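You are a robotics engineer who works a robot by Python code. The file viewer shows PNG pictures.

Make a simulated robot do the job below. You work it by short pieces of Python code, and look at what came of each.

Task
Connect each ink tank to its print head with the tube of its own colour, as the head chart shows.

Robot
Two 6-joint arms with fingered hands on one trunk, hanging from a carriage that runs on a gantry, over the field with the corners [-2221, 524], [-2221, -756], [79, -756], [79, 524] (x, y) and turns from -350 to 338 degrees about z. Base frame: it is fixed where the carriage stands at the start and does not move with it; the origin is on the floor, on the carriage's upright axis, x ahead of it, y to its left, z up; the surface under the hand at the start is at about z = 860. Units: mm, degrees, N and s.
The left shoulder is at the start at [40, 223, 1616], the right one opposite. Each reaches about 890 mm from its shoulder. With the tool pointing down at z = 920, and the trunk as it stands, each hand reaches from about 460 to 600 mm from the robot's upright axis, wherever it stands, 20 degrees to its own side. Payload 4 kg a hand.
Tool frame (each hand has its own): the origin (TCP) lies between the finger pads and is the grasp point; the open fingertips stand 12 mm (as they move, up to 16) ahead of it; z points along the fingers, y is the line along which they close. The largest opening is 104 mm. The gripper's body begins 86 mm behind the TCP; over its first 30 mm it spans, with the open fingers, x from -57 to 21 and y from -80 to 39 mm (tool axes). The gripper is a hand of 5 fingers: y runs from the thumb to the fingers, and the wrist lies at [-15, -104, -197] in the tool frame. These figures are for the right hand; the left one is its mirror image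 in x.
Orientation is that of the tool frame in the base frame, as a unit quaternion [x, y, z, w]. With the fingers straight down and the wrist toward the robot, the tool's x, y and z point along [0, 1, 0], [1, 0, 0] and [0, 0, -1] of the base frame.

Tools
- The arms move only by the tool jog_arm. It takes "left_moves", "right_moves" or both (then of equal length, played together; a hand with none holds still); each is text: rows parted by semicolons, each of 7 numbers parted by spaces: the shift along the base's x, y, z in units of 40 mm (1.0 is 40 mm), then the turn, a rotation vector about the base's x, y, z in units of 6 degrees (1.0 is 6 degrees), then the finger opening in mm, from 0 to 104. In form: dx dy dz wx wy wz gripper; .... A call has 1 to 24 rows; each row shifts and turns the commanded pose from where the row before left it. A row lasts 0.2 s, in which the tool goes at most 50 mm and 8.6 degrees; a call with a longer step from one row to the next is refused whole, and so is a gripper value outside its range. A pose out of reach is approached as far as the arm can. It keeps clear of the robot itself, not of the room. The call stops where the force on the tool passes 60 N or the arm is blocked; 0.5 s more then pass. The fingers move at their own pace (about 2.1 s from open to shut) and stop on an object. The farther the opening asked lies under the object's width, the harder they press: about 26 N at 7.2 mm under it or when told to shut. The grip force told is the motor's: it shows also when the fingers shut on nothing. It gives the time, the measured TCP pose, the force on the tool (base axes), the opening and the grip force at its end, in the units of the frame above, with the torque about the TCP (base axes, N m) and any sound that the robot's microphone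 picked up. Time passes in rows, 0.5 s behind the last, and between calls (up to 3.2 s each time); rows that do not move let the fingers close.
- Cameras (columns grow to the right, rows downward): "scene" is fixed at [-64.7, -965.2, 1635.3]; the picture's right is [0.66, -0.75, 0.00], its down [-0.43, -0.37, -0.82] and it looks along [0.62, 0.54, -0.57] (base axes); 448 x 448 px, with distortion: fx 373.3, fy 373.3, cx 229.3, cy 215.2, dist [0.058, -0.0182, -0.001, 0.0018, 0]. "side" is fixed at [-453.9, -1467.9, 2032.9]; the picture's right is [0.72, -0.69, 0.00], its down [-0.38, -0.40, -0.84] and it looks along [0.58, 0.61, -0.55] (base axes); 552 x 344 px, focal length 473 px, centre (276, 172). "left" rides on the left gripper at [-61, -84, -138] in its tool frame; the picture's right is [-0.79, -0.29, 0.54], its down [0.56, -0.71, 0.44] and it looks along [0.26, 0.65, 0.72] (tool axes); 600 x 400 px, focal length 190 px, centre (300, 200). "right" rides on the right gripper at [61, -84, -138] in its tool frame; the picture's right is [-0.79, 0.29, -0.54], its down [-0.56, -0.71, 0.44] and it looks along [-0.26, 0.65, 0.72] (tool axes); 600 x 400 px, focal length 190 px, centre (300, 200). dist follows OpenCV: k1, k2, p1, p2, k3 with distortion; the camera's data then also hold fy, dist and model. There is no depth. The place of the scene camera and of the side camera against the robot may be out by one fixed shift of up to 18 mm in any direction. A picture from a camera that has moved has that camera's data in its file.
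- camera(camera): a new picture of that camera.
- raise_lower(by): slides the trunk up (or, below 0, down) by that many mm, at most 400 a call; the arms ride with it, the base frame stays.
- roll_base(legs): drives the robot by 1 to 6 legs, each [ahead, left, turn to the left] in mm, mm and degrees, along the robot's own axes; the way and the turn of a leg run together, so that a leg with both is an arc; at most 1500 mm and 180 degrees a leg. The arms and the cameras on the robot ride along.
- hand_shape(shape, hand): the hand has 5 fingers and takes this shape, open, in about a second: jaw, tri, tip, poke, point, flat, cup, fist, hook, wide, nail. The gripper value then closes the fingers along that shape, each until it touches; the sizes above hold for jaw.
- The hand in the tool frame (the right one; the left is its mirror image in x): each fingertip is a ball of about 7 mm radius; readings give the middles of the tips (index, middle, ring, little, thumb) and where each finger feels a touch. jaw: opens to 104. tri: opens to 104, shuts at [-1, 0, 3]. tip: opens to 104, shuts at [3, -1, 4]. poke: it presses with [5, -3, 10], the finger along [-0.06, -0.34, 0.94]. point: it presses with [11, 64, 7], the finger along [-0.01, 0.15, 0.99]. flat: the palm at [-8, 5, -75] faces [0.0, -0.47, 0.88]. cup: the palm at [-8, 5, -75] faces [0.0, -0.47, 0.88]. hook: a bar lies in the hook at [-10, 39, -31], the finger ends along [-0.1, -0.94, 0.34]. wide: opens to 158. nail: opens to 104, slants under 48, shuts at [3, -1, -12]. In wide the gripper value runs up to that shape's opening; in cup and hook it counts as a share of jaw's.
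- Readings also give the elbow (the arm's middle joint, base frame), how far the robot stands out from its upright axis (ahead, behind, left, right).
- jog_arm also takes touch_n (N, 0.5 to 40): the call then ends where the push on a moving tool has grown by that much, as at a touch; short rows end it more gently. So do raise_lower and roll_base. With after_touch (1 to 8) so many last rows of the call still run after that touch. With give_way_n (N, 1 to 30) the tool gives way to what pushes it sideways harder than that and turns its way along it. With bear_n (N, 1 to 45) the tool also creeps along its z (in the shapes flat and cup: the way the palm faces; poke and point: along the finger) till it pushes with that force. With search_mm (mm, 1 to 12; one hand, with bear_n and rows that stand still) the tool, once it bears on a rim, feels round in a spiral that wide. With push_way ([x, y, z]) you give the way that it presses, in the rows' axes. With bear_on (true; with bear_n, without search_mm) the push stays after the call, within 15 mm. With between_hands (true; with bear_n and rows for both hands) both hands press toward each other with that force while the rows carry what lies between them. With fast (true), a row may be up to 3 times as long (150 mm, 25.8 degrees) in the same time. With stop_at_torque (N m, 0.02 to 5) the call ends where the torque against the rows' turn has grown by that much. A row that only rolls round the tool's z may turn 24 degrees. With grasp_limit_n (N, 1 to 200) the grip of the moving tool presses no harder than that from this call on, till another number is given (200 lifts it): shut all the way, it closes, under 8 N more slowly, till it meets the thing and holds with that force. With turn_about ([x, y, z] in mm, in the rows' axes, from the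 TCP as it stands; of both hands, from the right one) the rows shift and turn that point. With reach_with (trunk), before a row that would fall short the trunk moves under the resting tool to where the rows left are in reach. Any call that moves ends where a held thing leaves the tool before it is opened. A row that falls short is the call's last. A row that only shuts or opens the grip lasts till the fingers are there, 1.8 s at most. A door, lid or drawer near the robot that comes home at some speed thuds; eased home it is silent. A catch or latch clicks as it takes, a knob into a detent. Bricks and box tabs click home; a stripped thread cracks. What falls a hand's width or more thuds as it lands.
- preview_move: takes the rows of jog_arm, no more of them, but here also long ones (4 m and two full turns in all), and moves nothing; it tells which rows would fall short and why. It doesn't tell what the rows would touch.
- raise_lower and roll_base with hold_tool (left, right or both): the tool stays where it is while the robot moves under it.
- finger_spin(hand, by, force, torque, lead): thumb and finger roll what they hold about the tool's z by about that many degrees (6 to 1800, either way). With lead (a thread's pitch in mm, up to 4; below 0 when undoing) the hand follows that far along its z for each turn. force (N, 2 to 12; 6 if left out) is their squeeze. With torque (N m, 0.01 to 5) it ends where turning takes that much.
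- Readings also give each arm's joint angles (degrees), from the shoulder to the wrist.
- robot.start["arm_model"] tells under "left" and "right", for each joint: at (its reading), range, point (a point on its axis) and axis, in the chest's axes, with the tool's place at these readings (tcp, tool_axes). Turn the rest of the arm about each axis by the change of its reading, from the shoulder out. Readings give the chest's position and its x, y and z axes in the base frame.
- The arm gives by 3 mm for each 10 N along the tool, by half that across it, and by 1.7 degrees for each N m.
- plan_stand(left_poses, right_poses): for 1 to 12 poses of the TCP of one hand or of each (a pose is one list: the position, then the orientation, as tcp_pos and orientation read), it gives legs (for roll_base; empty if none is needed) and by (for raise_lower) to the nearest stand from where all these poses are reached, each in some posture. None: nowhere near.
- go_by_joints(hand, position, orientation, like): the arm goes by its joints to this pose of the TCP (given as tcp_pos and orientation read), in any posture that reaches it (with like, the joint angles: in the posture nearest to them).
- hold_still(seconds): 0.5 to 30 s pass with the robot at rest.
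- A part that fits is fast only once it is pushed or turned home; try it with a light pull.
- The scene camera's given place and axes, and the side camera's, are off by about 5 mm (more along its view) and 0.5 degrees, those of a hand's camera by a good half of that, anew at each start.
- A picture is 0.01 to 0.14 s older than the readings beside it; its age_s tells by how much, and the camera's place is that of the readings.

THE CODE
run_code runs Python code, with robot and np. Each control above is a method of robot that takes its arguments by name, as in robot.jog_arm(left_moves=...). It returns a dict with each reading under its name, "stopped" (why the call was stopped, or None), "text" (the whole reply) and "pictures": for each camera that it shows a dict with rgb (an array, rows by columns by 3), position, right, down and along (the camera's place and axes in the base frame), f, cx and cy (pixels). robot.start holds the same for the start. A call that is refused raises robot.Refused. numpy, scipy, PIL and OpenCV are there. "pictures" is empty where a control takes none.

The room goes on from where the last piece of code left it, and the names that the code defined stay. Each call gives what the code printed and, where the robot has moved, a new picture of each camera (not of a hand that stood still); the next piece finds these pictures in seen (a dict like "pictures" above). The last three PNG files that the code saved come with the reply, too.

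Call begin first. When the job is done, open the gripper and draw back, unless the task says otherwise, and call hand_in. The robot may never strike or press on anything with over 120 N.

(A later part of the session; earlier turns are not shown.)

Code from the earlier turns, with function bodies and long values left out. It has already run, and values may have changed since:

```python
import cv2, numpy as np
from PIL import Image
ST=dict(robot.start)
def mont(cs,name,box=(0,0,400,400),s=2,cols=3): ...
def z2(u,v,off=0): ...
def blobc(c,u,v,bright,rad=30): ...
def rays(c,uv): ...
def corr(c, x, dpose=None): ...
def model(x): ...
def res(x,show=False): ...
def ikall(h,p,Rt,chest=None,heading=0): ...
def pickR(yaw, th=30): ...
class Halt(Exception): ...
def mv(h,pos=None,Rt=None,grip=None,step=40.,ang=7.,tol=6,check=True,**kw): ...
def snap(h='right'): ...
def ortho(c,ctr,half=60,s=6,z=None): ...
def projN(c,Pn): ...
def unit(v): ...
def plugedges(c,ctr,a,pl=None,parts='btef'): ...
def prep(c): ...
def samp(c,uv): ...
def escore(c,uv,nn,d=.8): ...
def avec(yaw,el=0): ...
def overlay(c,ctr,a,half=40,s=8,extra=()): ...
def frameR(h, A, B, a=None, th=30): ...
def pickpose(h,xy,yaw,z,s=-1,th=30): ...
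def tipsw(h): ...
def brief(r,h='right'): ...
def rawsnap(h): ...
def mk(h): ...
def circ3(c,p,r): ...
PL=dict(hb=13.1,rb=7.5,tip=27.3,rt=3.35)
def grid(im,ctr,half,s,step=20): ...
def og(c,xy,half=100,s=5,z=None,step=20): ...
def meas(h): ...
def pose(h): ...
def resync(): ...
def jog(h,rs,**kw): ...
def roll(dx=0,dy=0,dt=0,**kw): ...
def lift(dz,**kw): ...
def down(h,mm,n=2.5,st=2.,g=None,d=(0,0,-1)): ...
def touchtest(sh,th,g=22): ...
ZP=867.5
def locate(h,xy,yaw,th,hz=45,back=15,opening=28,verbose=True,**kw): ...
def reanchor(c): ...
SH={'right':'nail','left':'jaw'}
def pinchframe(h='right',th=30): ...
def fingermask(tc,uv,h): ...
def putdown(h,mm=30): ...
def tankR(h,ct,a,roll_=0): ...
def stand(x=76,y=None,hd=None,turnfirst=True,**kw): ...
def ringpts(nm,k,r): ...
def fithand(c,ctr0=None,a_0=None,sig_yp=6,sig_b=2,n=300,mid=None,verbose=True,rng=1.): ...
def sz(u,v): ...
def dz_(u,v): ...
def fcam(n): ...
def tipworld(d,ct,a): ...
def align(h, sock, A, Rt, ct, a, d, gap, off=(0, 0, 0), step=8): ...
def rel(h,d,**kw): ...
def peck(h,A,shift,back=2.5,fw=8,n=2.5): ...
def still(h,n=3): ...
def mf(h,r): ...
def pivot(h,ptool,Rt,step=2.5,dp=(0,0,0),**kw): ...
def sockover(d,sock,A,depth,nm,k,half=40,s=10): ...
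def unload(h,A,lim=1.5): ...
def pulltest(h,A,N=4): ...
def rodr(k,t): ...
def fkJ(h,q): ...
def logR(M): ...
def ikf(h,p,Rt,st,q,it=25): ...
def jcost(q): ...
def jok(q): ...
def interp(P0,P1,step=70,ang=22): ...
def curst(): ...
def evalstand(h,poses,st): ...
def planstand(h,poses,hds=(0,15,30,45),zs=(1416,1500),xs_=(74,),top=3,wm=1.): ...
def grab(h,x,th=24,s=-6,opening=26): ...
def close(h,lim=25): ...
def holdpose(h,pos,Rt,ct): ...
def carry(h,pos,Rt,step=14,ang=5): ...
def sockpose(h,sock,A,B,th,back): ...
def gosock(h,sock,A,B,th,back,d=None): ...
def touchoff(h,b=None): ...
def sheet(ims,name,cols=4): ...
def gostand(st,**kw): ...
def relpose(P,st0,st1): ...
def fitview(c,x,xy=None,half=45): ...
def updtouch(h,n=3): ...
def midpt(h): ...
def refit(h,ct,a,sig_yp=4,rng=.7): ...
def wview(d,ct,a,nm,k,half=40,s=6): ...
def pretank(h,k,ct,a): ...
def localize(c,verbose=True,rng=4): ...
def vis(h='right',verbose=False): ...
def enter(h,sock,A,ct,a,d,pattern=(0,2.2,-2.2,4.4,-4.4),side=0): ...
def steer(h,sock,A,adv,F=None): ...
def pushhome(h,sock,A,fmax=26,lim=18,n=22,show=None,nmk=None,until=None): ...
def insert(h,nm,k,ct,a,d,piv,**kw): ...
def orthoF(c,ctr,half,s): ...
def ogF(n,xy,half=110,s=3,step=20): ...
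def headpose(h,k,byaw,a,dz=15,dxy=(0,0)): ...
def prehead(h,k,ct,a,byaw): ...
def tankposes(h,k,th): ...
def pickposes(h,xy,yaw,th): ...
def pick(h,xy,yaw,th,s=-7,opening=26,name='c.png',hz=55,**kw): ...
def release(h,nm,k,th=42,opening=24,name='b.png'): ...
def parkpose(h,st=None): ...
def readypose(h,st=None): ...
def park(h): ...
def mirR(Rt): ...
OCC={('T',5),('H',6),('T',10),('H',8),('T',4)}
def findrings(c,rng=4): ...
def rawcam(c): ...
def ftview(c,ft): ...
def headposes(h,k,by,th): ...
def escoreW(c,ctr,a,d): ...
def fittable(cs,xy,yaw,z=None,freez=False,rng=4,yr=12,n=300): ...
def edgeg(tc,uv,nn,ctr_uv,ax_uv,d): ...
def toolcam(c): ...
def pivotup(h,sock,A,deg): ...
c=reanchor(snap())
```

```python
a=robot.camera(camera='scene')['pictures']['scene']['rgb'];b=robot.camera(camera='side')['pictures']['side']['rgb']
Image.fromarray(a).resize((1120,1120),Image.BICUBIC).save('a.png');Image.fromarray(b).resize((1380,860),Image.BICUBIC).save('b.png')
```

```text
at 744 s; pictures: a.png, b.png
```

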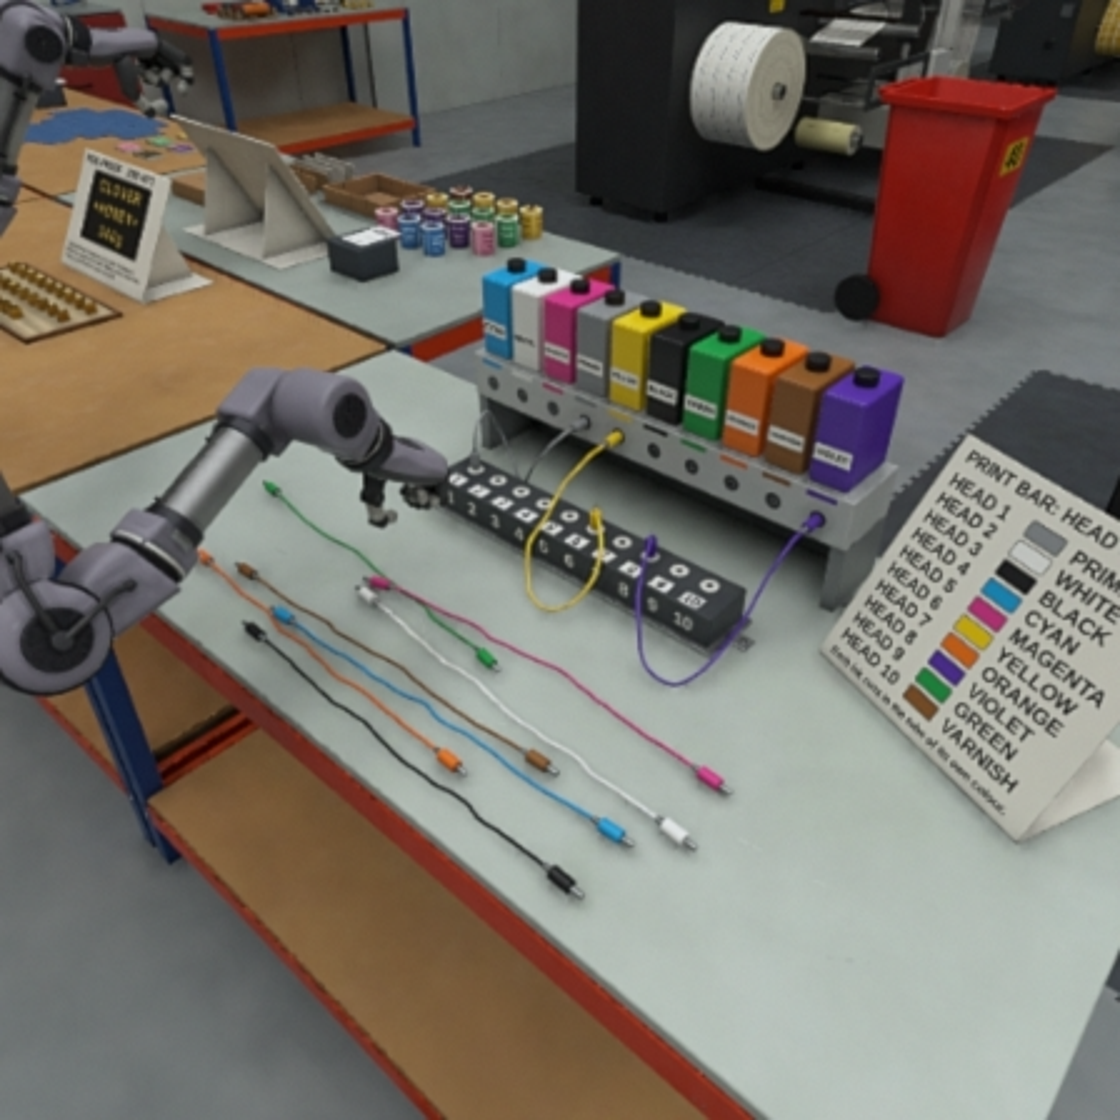

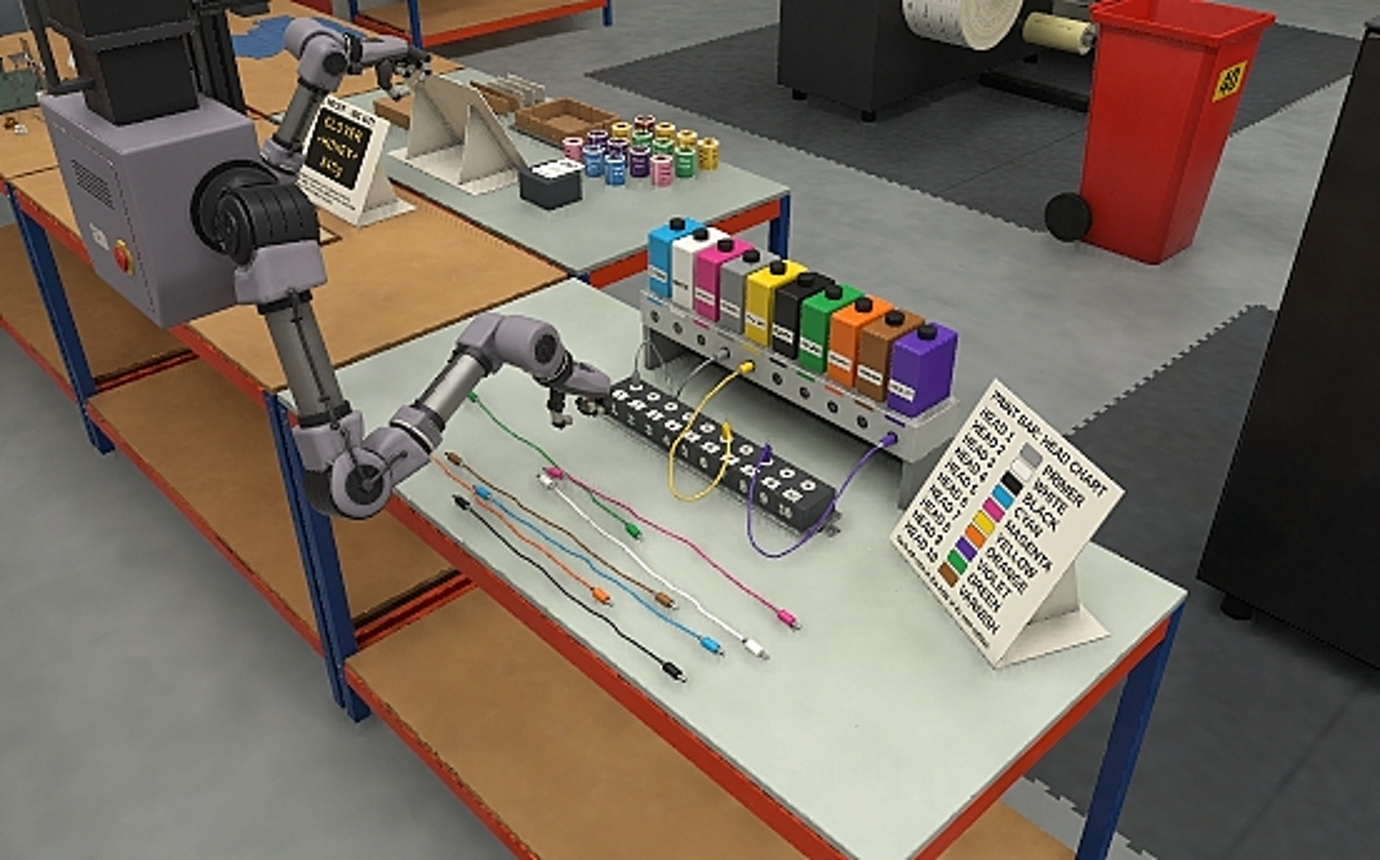

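```python
Image.fromarray(ogF('scene',(480,-250),half=450,s=1.4,step=50)).save('a.png')
c=reanchor(snap('right'))
Image.fromarray(og(c,(450,-120),half=140,s=4)).save('b.png')
Image.fromarray(c['rgb']).resize((1200,800),Image.BICUBIC).save('c.png')
```

```text
at 744 s; pictures: a.png, b.png, c.png
```

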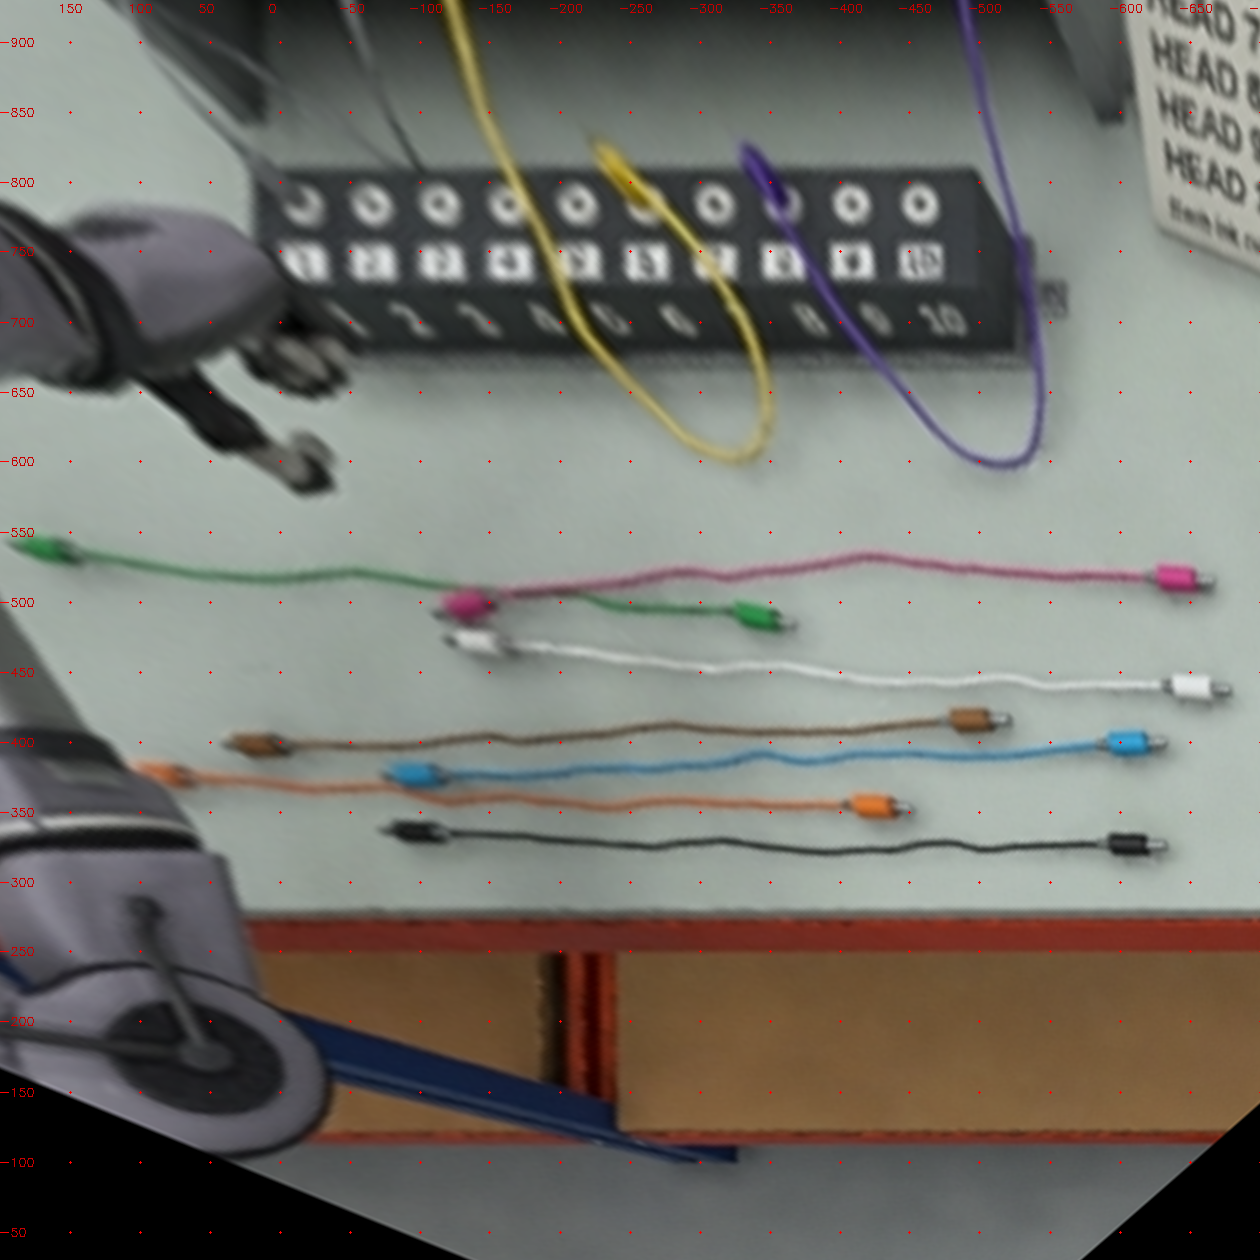

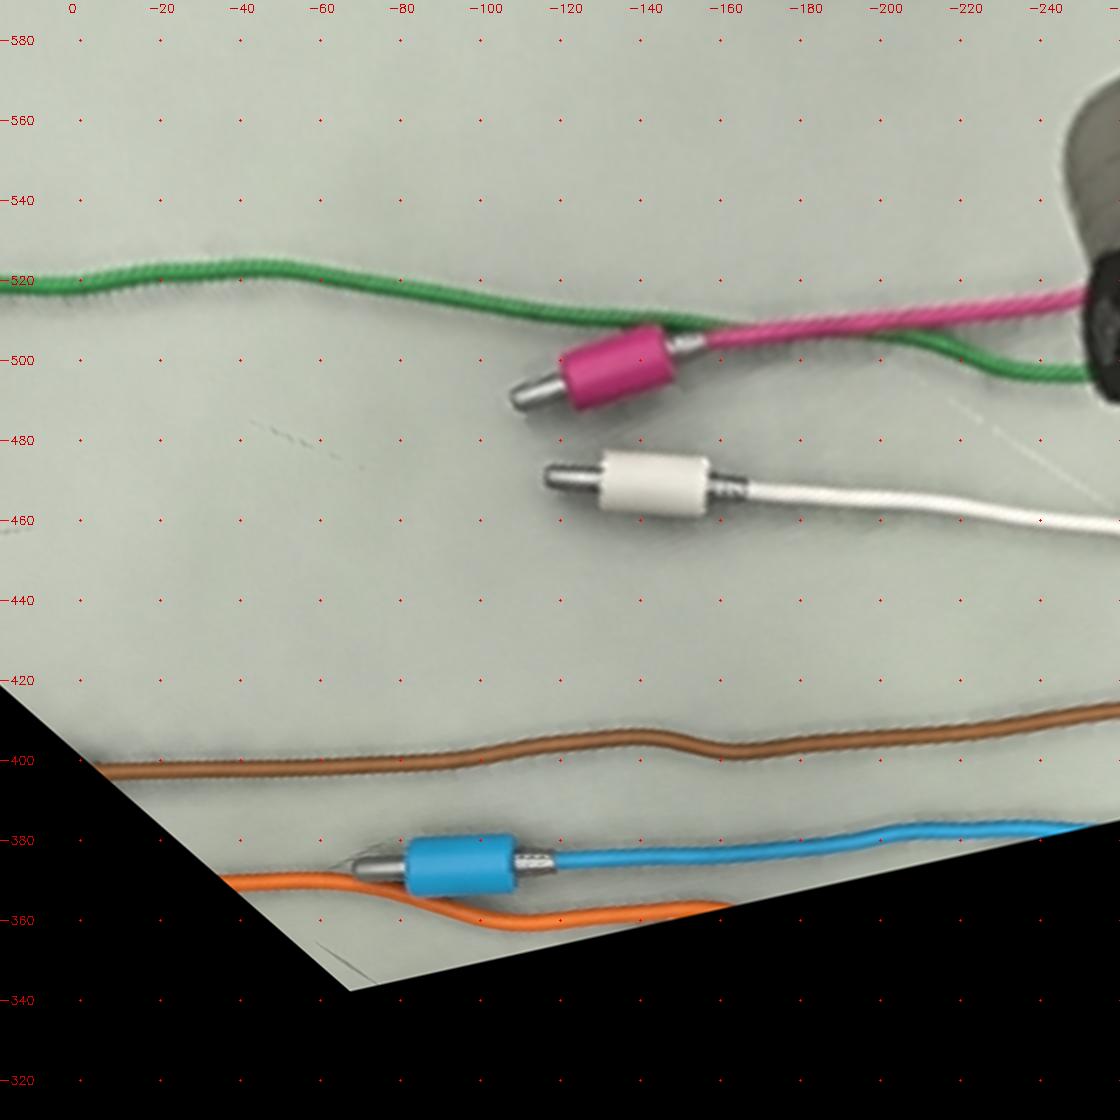

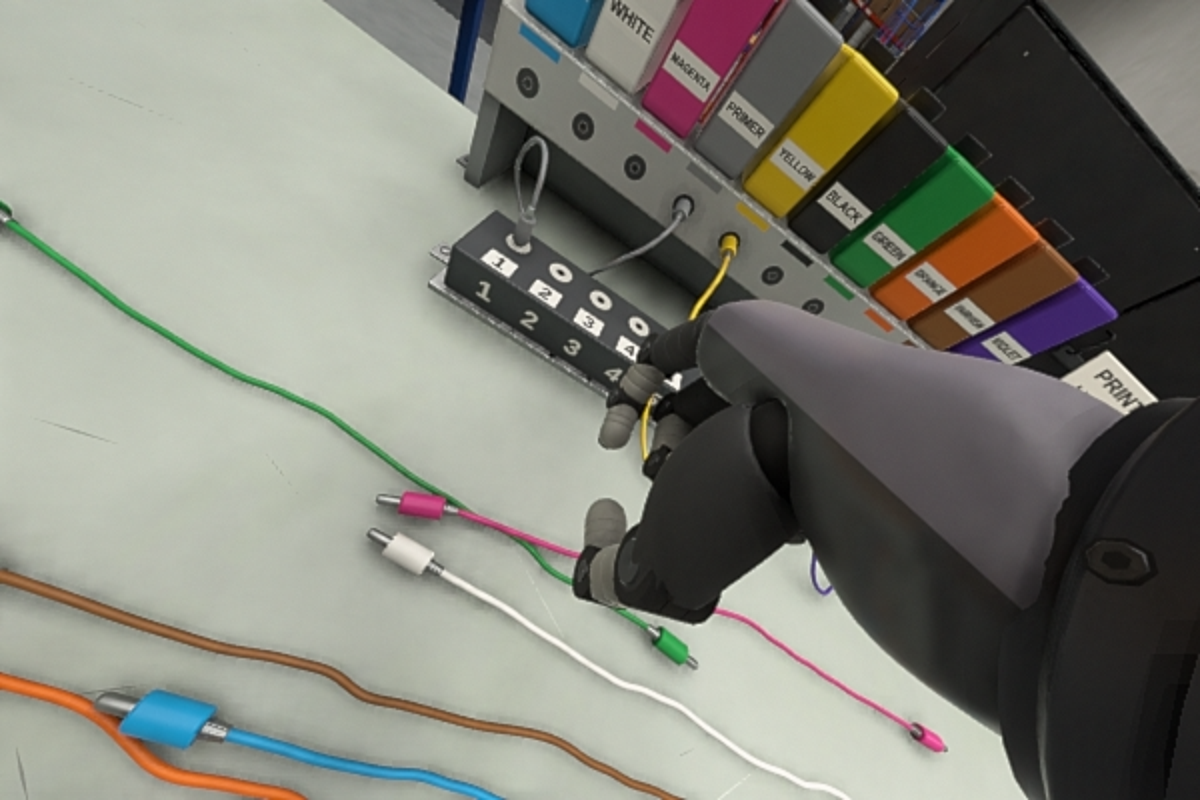

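```python
h='right'
st=planstand(h,pickposes(h,(498,-134),100,15)+pickposes(h,(560,-110),85,27)[::-1])
x,c=locate(h,(498,-134),108,15,hz=55,back=15,opening=14)
Image.fromarray(og(c,(495,-130),half=60,s=8,step=10)).save('a.png');Image.fromarray(fitview(c,x)).save('b.png')
print(ST[h+'_fingertips'],ST[h+'_grip_width'],PL)
```

```text
-0.09 [71.0, 130.0, -0.0, 1419.0] [[-7, 16, 120, 22, -75, 17], [-8, 13, 110, 21, -65, 12], [-8, 7, 101, 18, -57, 7], [-8, 9, 118, 17, -74, 13], [0, 5, 108, 16, -70, 29], [0, 3, 91, 17, -53, 23], [-1, 8, 101, 20, -62, 27], [0, 10, 111, 20, -72, 32]]
0.09 [74.0, 167.0, 0.0, 1416.0] [[-10, 27, 119, 30, -69, 22], [-10, 21, 109, 28, -62, 15], [-10, 14, 101, 24, -56, 9], [-10, 20, 118, 25, -70, 19], [-1, 13, 109, 22, -68, 32], [-1, 10, 91, 23, -53, 24], [-2, 16, 101, 26, -60, 29], [-2, 19, 111, 27, -69, 35]]
0.20 [74.0, 237.0, 0.0, 1416.0] [[-14, 44, 114, 43, -57, 26], [-11, 35, 104, 40, -54, 15], [-10, 26, 97, 36, -51, 8], [-13, 37, 114, 38, -59, 23], [-3, 27, 105, 35, -62, 34], [0, 20, 88, 35, -50, 22], [-3, 27, 97, 38, -55, 28], [-3, 33, 107, 39, -61, 37]]
plug [ 496.5 -135.9  108.3] score 5.13
[[6.1, 12.4, -12.0], [-10.1, -3.7, -47.6], [-26.6, -8.3, -55.2], [-42.0, -10.2, -63.1], [1.1, -14.3, -14.5]] 14.2 {'hb': 13.1, 'rb': 7.5, 'tip': 27.3, 'rt': 3.35}
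at 745 s; pictures: scene, right, side, a.png, b.png
```

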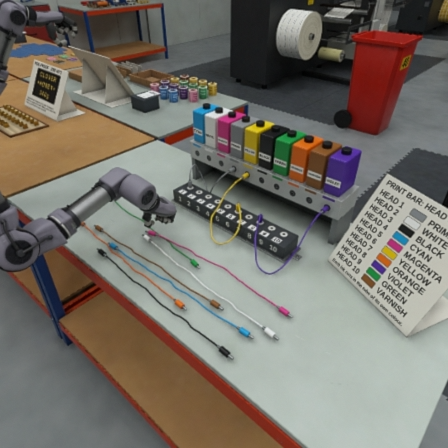

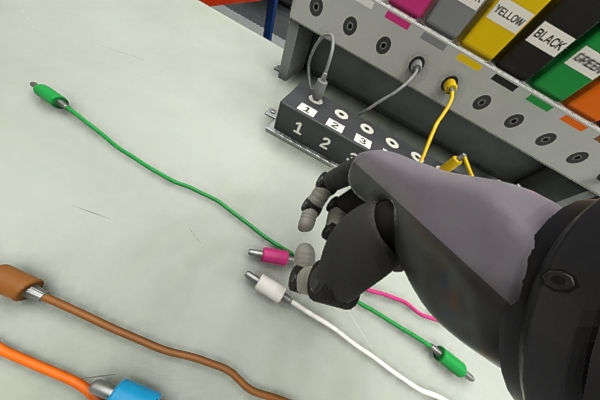

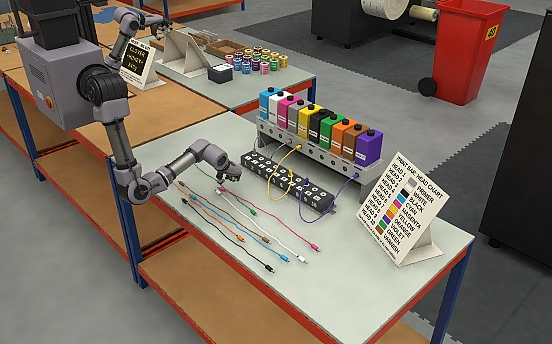

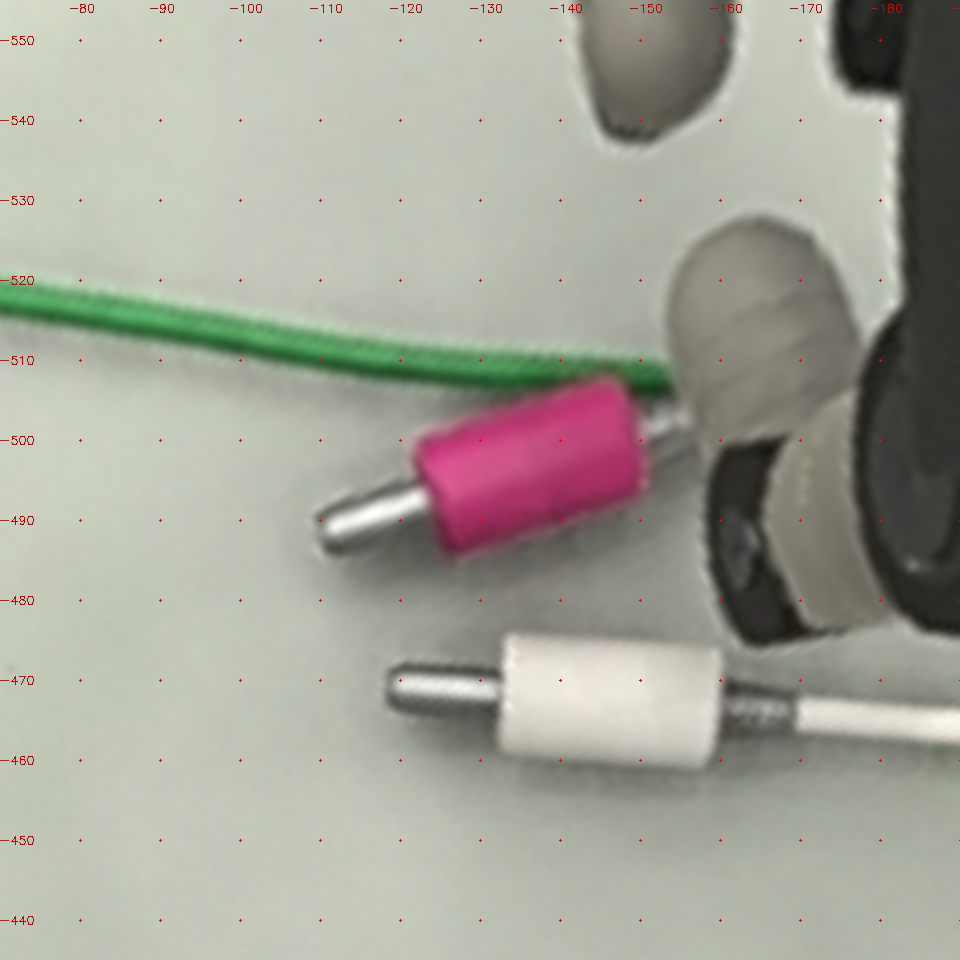

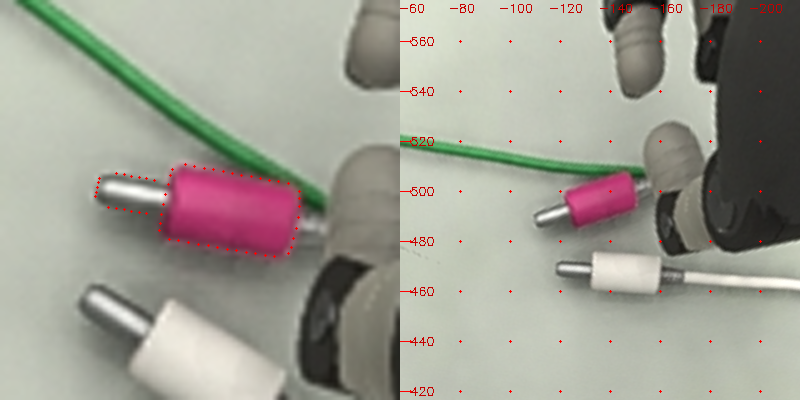

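```python
ok=grab(h,np.array([490.3,-114.8,92]),th=15,s=0,opening=12)
i1=snap(h)['rgb']
if ok:
    r=jog(h,[[0,0,0,0,0,0,0]]*4,grasp_limit_n=5,bear_n=2,push_way=[0,0,-1]);r=jog(h,[[0,0,0,0,0,0,0]]*3,grasp_limit_n=12);brief(r,h)
    r=rel(h,(0,0,14),step=4);brief(r,h)
i2=snap(h)['rgb']
Image.fromarray(np.hstack([i1[140:340,180:420],i2[140:340,180:420]])).resize((1440,600),Image.BICUBIC).save('a.png')
```

```text
down: tip heights [7.6 8.5] touch None ok True
{'tcp_pos': [491.7, -114.5, 855.3], 'force': [0.0, 0.5, 2.6], 'mean force': [0.43, 0.33, 2.13], 'torque': [0.0, 0.02, 0.0], 'grip_width': 0.8, 'grip_force': 12.3, 'touch': [[4.1, 0.6, -9.8], None, None, None, [1.4, -4.0, -10.8]]} [[5.7, 4.5, -12.6], [-1.3, -8.0, -13.5]] []
{'tcp_pos': [491.2, -114.7, 869.8], 'force': [-0.8, -0.1, -0.3], 'torque': [-0.02, 0.01, -0.04], 'grip_width': 0.0, 'grip_force': 12.0, 'touch': [[3.0, 1.4, -9.0], None, None, None, [0.8, -4.1, -10.2]]} [[6.4, 4.5, -11.6], [-1.3, -8.0, -13.5]] []
at 753 s; pictures: scene, right, side, a.png
```

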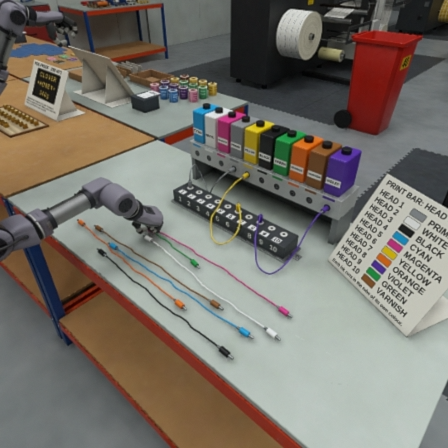

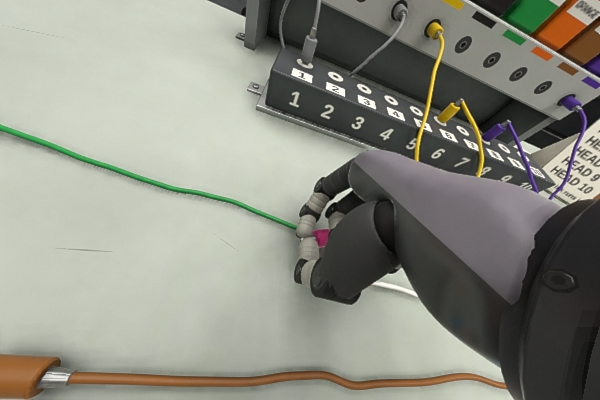

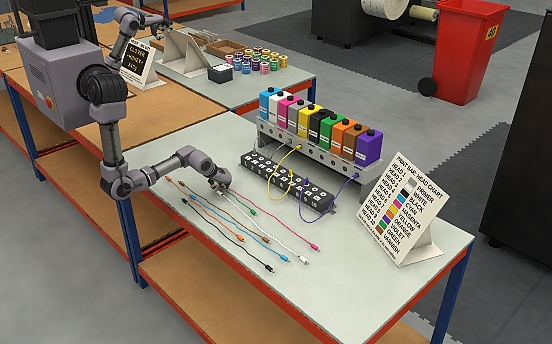

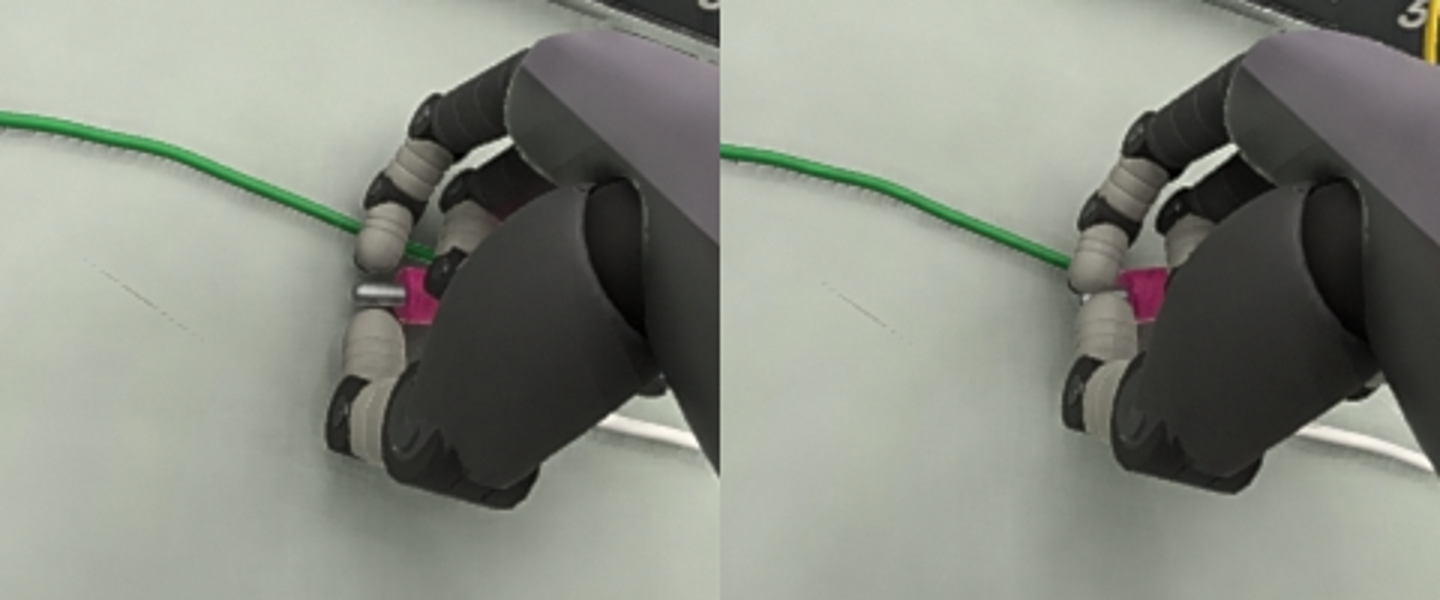

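```python
p,Rt=pickpose(h,(562,-80),86,ZP+18,s=0,th=15);r=mv(h,p,Rt,step=8);brief(r,h)
r=down(h,24,1.5);jog(h,[[0,0,0,0,0,0,20]]);rel(h,(0,0,45),step=12)
x,c=locate(h,(560,-103),88,27,hz=55,back=24,opening=26,rng=8,yr=20)
Image.fromarray(og(c,(540,-110),half=80,s=6,step=10)).save('a.png');Image.fromarray(fitview(c,x)).save('b.png')
```

```text
{'tcp_pos': [563.2, -79.1, 873.3], 'force': [-0.1, -0.3, 0.0], 'torque': [0.02, 0.03, 0.0], 'grip_width': 0.0, 'grip_force': 5.6, 'touch': [[2.5, 0.8, -8.6], None, None, None, [0.3, -3.1, -9.5]]} [[6.5, 4.9, -11.7], [-0.7, -9.0, -12.8]] []
plug [ 566.8 -101.4   96.8] score 5.49
at 761 s; pictures: scene, right, side, a.png, b.png
```

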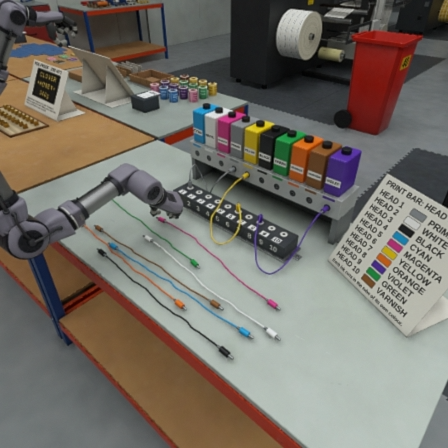

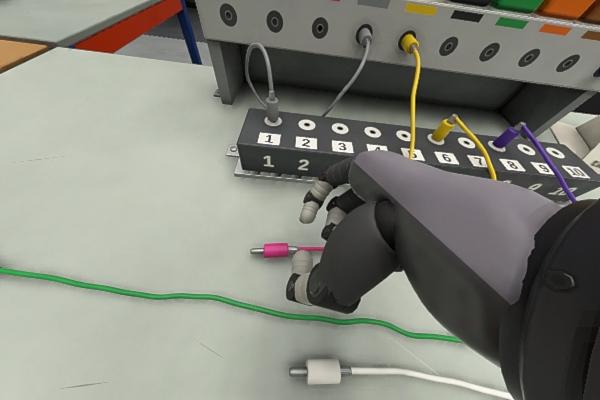

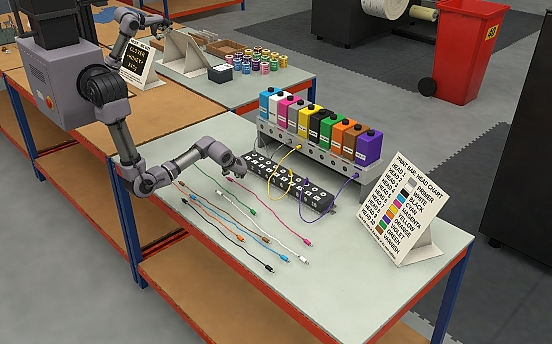

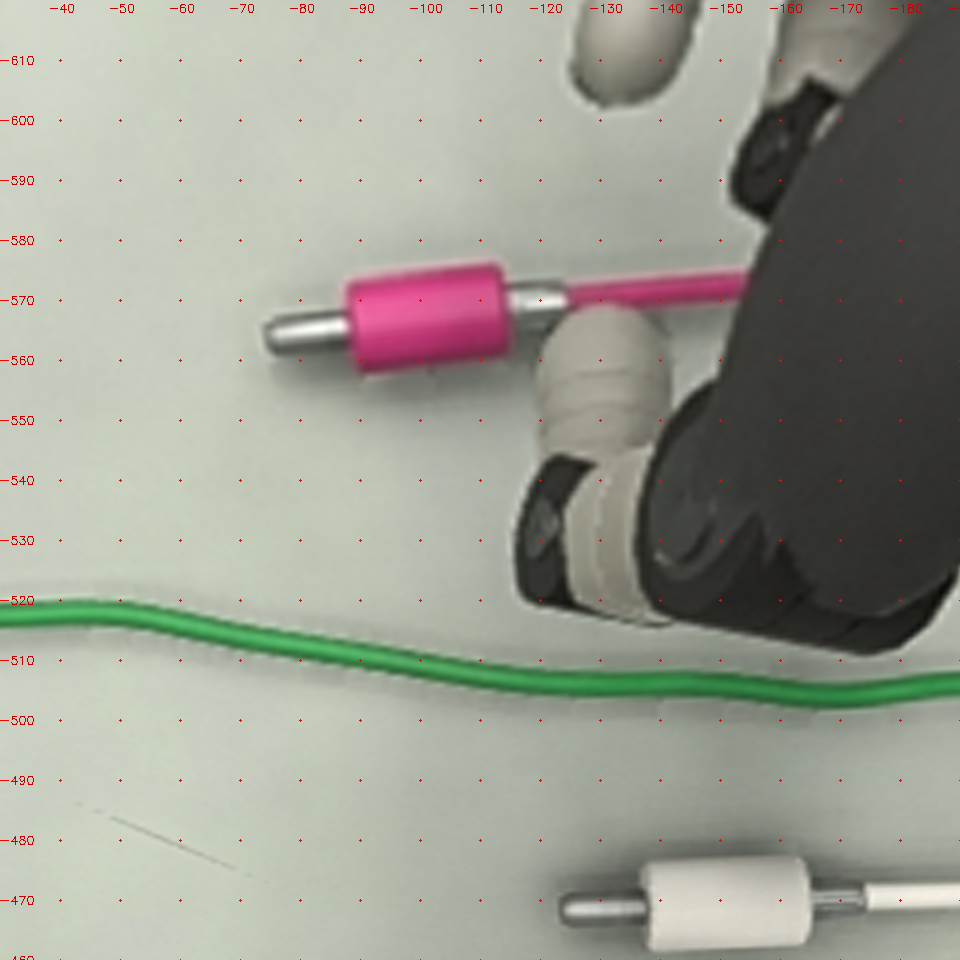

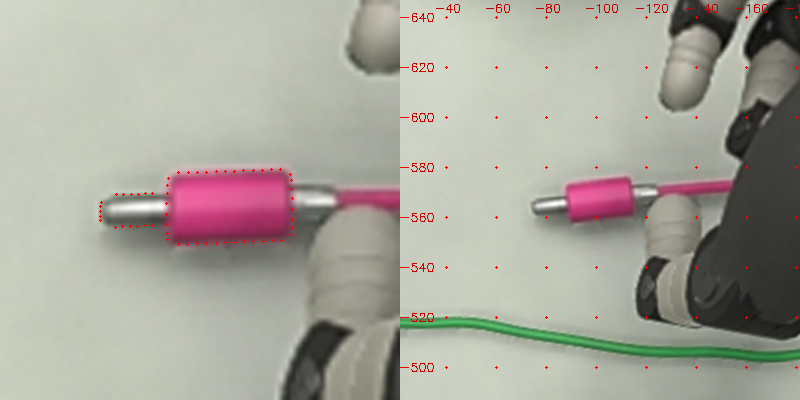

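```python
ct,a=pick(h,(566.8,-101.4),96.8,27,s=-7,opening=24)
print(ct,a)
p,Rm=pose(h);carry(h,p+Rm@pinchframe(h)[0]+[0,0,90],Rm)
st=planstand(h,[pose(h)]+tankposes(h,3,30),zs=(1416,),hds=(0,10,20,30))
```

```text
plug [ 565.9 -101.6   96.7] score 5.48
down: tip heights [7.7 9.2] touch [[2.3, 18.9, -6.4], None, None, None, None] ok True
heights at close [7.8 9.6]
{'tcp_pos': [566.0, -106.6, 871.3], 'force': [0.1, -0.2, -0.5], 'mean force': [-0.13, 0.15, -0.09], 'torque': [0.01, -0.02, 0.01], 'grip_width': 6.8, 'grip_force': 10.6, 'touch': [[4.9, 5.5, -9.7], None, None, None, [-0.2, -9.8, -10.9]]} [[6.8, 8.6, -12.0], [0.4, -14.6, -12.7]] []
touch off [-0.5  0.1  2.5]
inhand ctr [ 8.1 -4.5 -8.3] a [0.857, -0.313, 0.408] tip [ 31.5 -13.1   2.9] s 5.3 score 5.14 yaw -5.3 theta 23.6
[ 8.1 -4.5 -8.3] [ 0.9 -0.3  0.4]
0.69 [74.0, 250.0, 10.0, 1416.0] [[-20, 54, 107, 54, -41, 39], [18, 25, 94, 9, -98, 125], [48, 17, 38, -2, -70, 117], [35, 16, 54, -6, -61, 132]]
1.08 [74.0, 180.0, 10.0, 1416.0] [[-15, 39, 113, 41, -54, 40], [21, 14, 95, -3, -102, 124], [45, 10, 44, -8, -74, 123], [35, 9, 57, -13, -64, 137]]
1.41 [74.0, 180.0, 20.0, 1416.0] [[-43, 64, 114, 23, -24, 82], [6, 34, 107, 16, -102, 142], [32, 23, 61, 3, -82, 127], [23, 22, 70, -4, -69, 143]]
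at 772 s; pictures: scene, right, side, c.png
```

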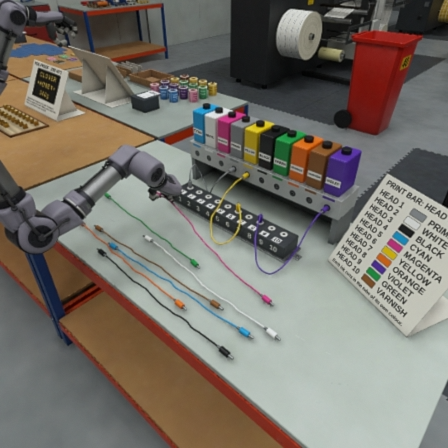

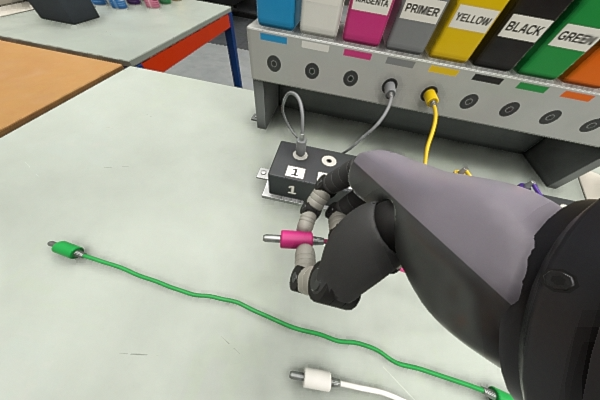

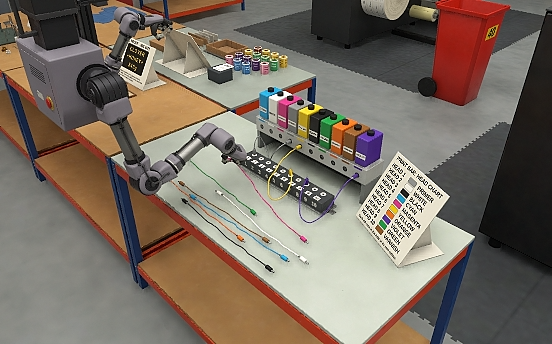

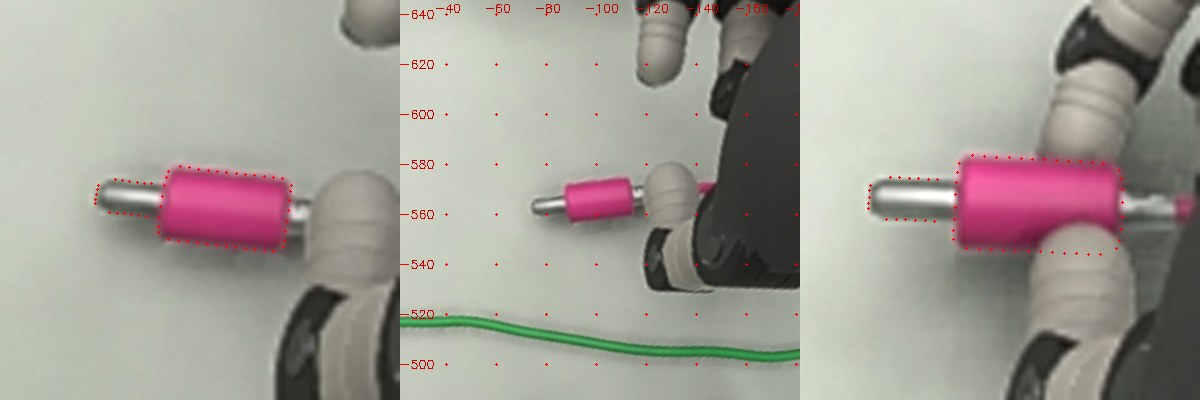

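```python
carry(h,(600,-90,1040),pickR(60,25))
stand(74,250,15,hold_tool='right')
print(ST['left_elbow'] if 'left_elbow' in ST else [k for k in ST.keys()])
ct,a,d=pretank(h,3,ct,a)
```

```text
[212.3, 678.3, 1191.7]
toff [-0.8  0.2  2.3]
inhand ctr [ 8.6 -4.  -8.3] a [0.882, -0.23, 0.411] tip [ 32.7 -10.3   2.9] s 5.5 score 4.70 yaw -0.3 theta 23.7
rings H5 H7 H9 H10 T2 T3  rms 0.22 tcp shift [ 0.3  0.8 -0.4] rot [0.05, 0.05, -0.07]
inhand ctr [ 8.7 -4.1 -8.2] a [0.883, -0.227, 0.412] tip [ 32.8 -10.3   3. ] s 5.6 score 4.79 yaw -0.1 theta 23.7
rings H7 H9 H10  rms 0.16 tcp shift [ 0.   1.2 -0. ] rot [-0.06, 0.04, -0.12]
tip-sock [-8.2  0.1  0.5] [1.0, -0.005, -0.001] cam [ 817.3 -129.2 1154. ] [37.9, 24.7, 0.0, 52.9, 5.4, -82.4, 116.1]
at 788 s; pictures: scene, right, left, side, a.png
```

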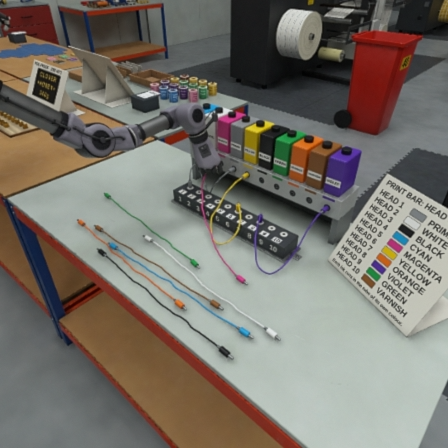

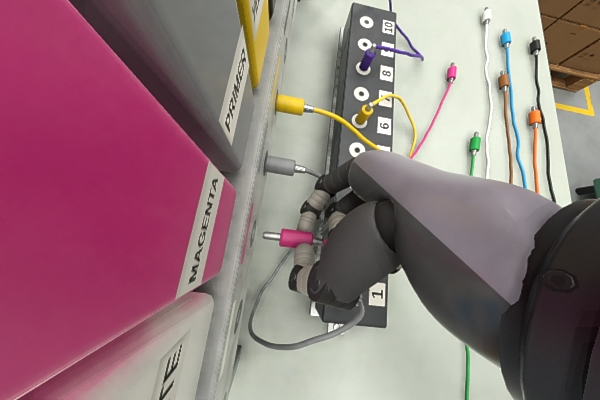

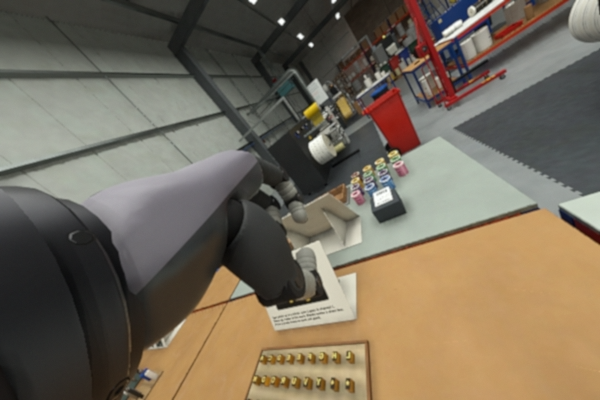

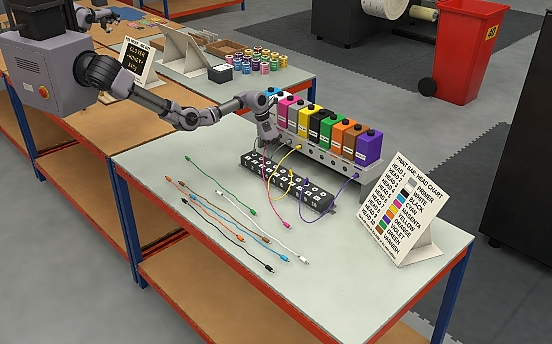

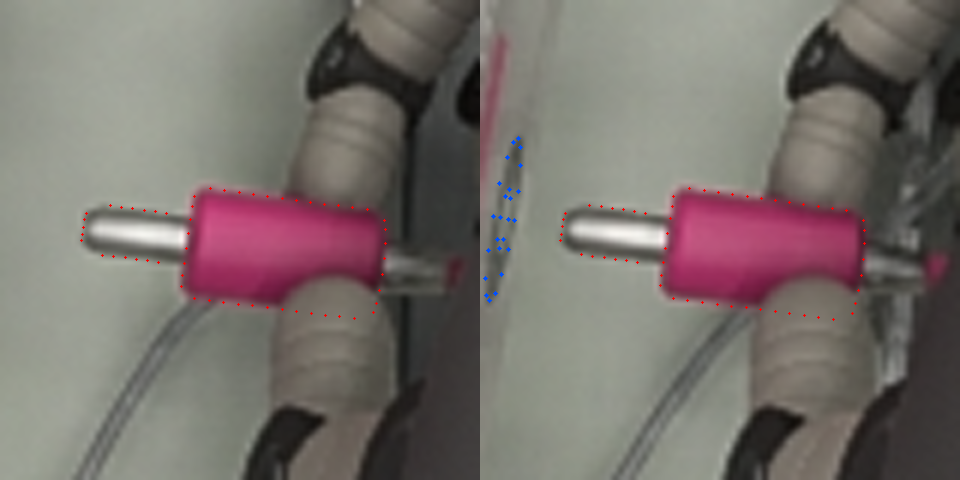

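```python
home=insert(h,'T',3,ct,a,d,15)
if home: release(h,'T',3); OCC.add(('T',3))
```

```text
try 0 depth 6.0 [-1.4, -1.1, -1.2] True
1N(2.4) b28.4 e1.3 | 4N(0.7) b28.6 e1.9 | 3N(1.3) b25.4 e0.8 | 5N(1.3) b24.6 e1.0 -> F [-4.8  0.3 -1.3] home False
pivoted; toff [ 0.1 -0.1  3.1] [-0.5  0.1 -1.4] back 22.7
!! heard: snap
-0N(1.4) b22.9 e0.2 | 3N(0.4) b22.6 e0.6 | 6N(0.3) b22.2 e0.7 | 7N(1.0) b21.3 e1.4 | 8N(0.9) b20.5 e0.9 | 9N(0.9) b19.4 e0.7 | 10N(1.1) b18.8 e0.7 | 9N(1.7) b15.8 e0.2 -> F [-9.1  0.1 -2.1] home True
pull 4.94 after opening [-0.3, -0.8, 0.0] None
[-0.9, 0.6, 0.5] None
at 817 s; pictures: scene, right, side, a.png, b.png
```

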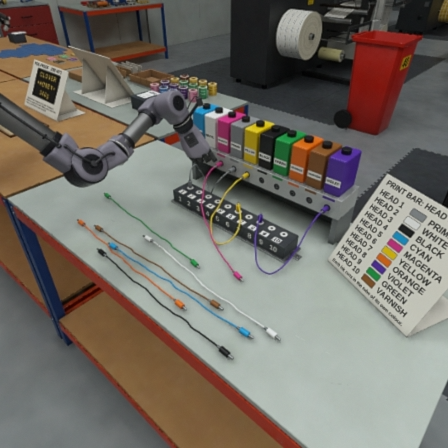

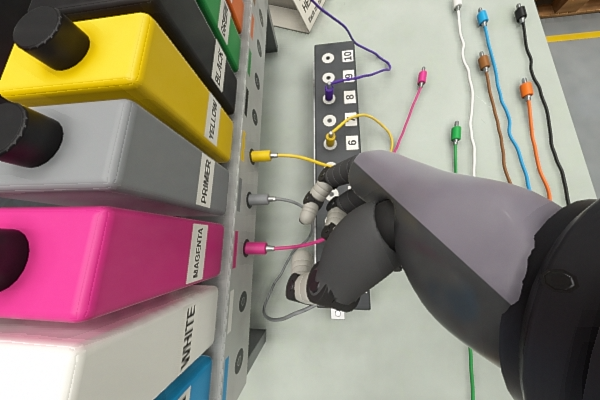

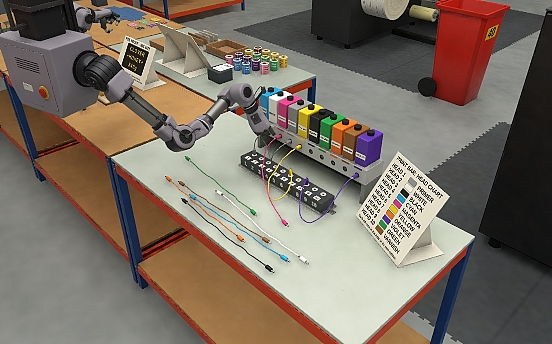

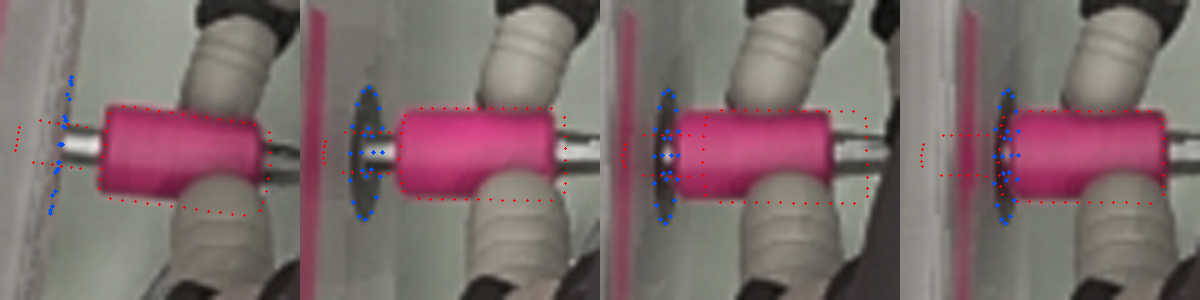

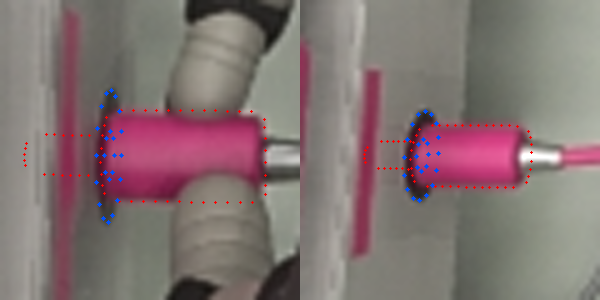

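```python
c=reanchor(snap('right'));d,_=localize(c)
Image.fromarray(np.hstack([og(d,(570,-400),half=120,s=3),ogF('scene',(570,-400),120,3)])).save('a.png')
rel('right',(-110,0,30))
c2=reanchor(snap('right'));d2,_=localize(c2)
Image.fromarray(c2['rgb']).resize((1200,800),Image.BICUBIC).save('b.png')
```

```text
rings H7 H9 H10 T1 T2 T6 T7 T8  rms 0.09 tcp shift [ 1.   1.2 -0.5] rot [-0.14, -0.05, -0.11]
rings H2 H3 H4 H5 H7 H9 H10 T1 T2 T6 T7 T8 T9  rms 0.12 tcp shift [1.2 1.7 0.4] rot [-0.18, -0.05, -0.17]
at 821 s; pictures: scene, right, side, a.png, b.png
```

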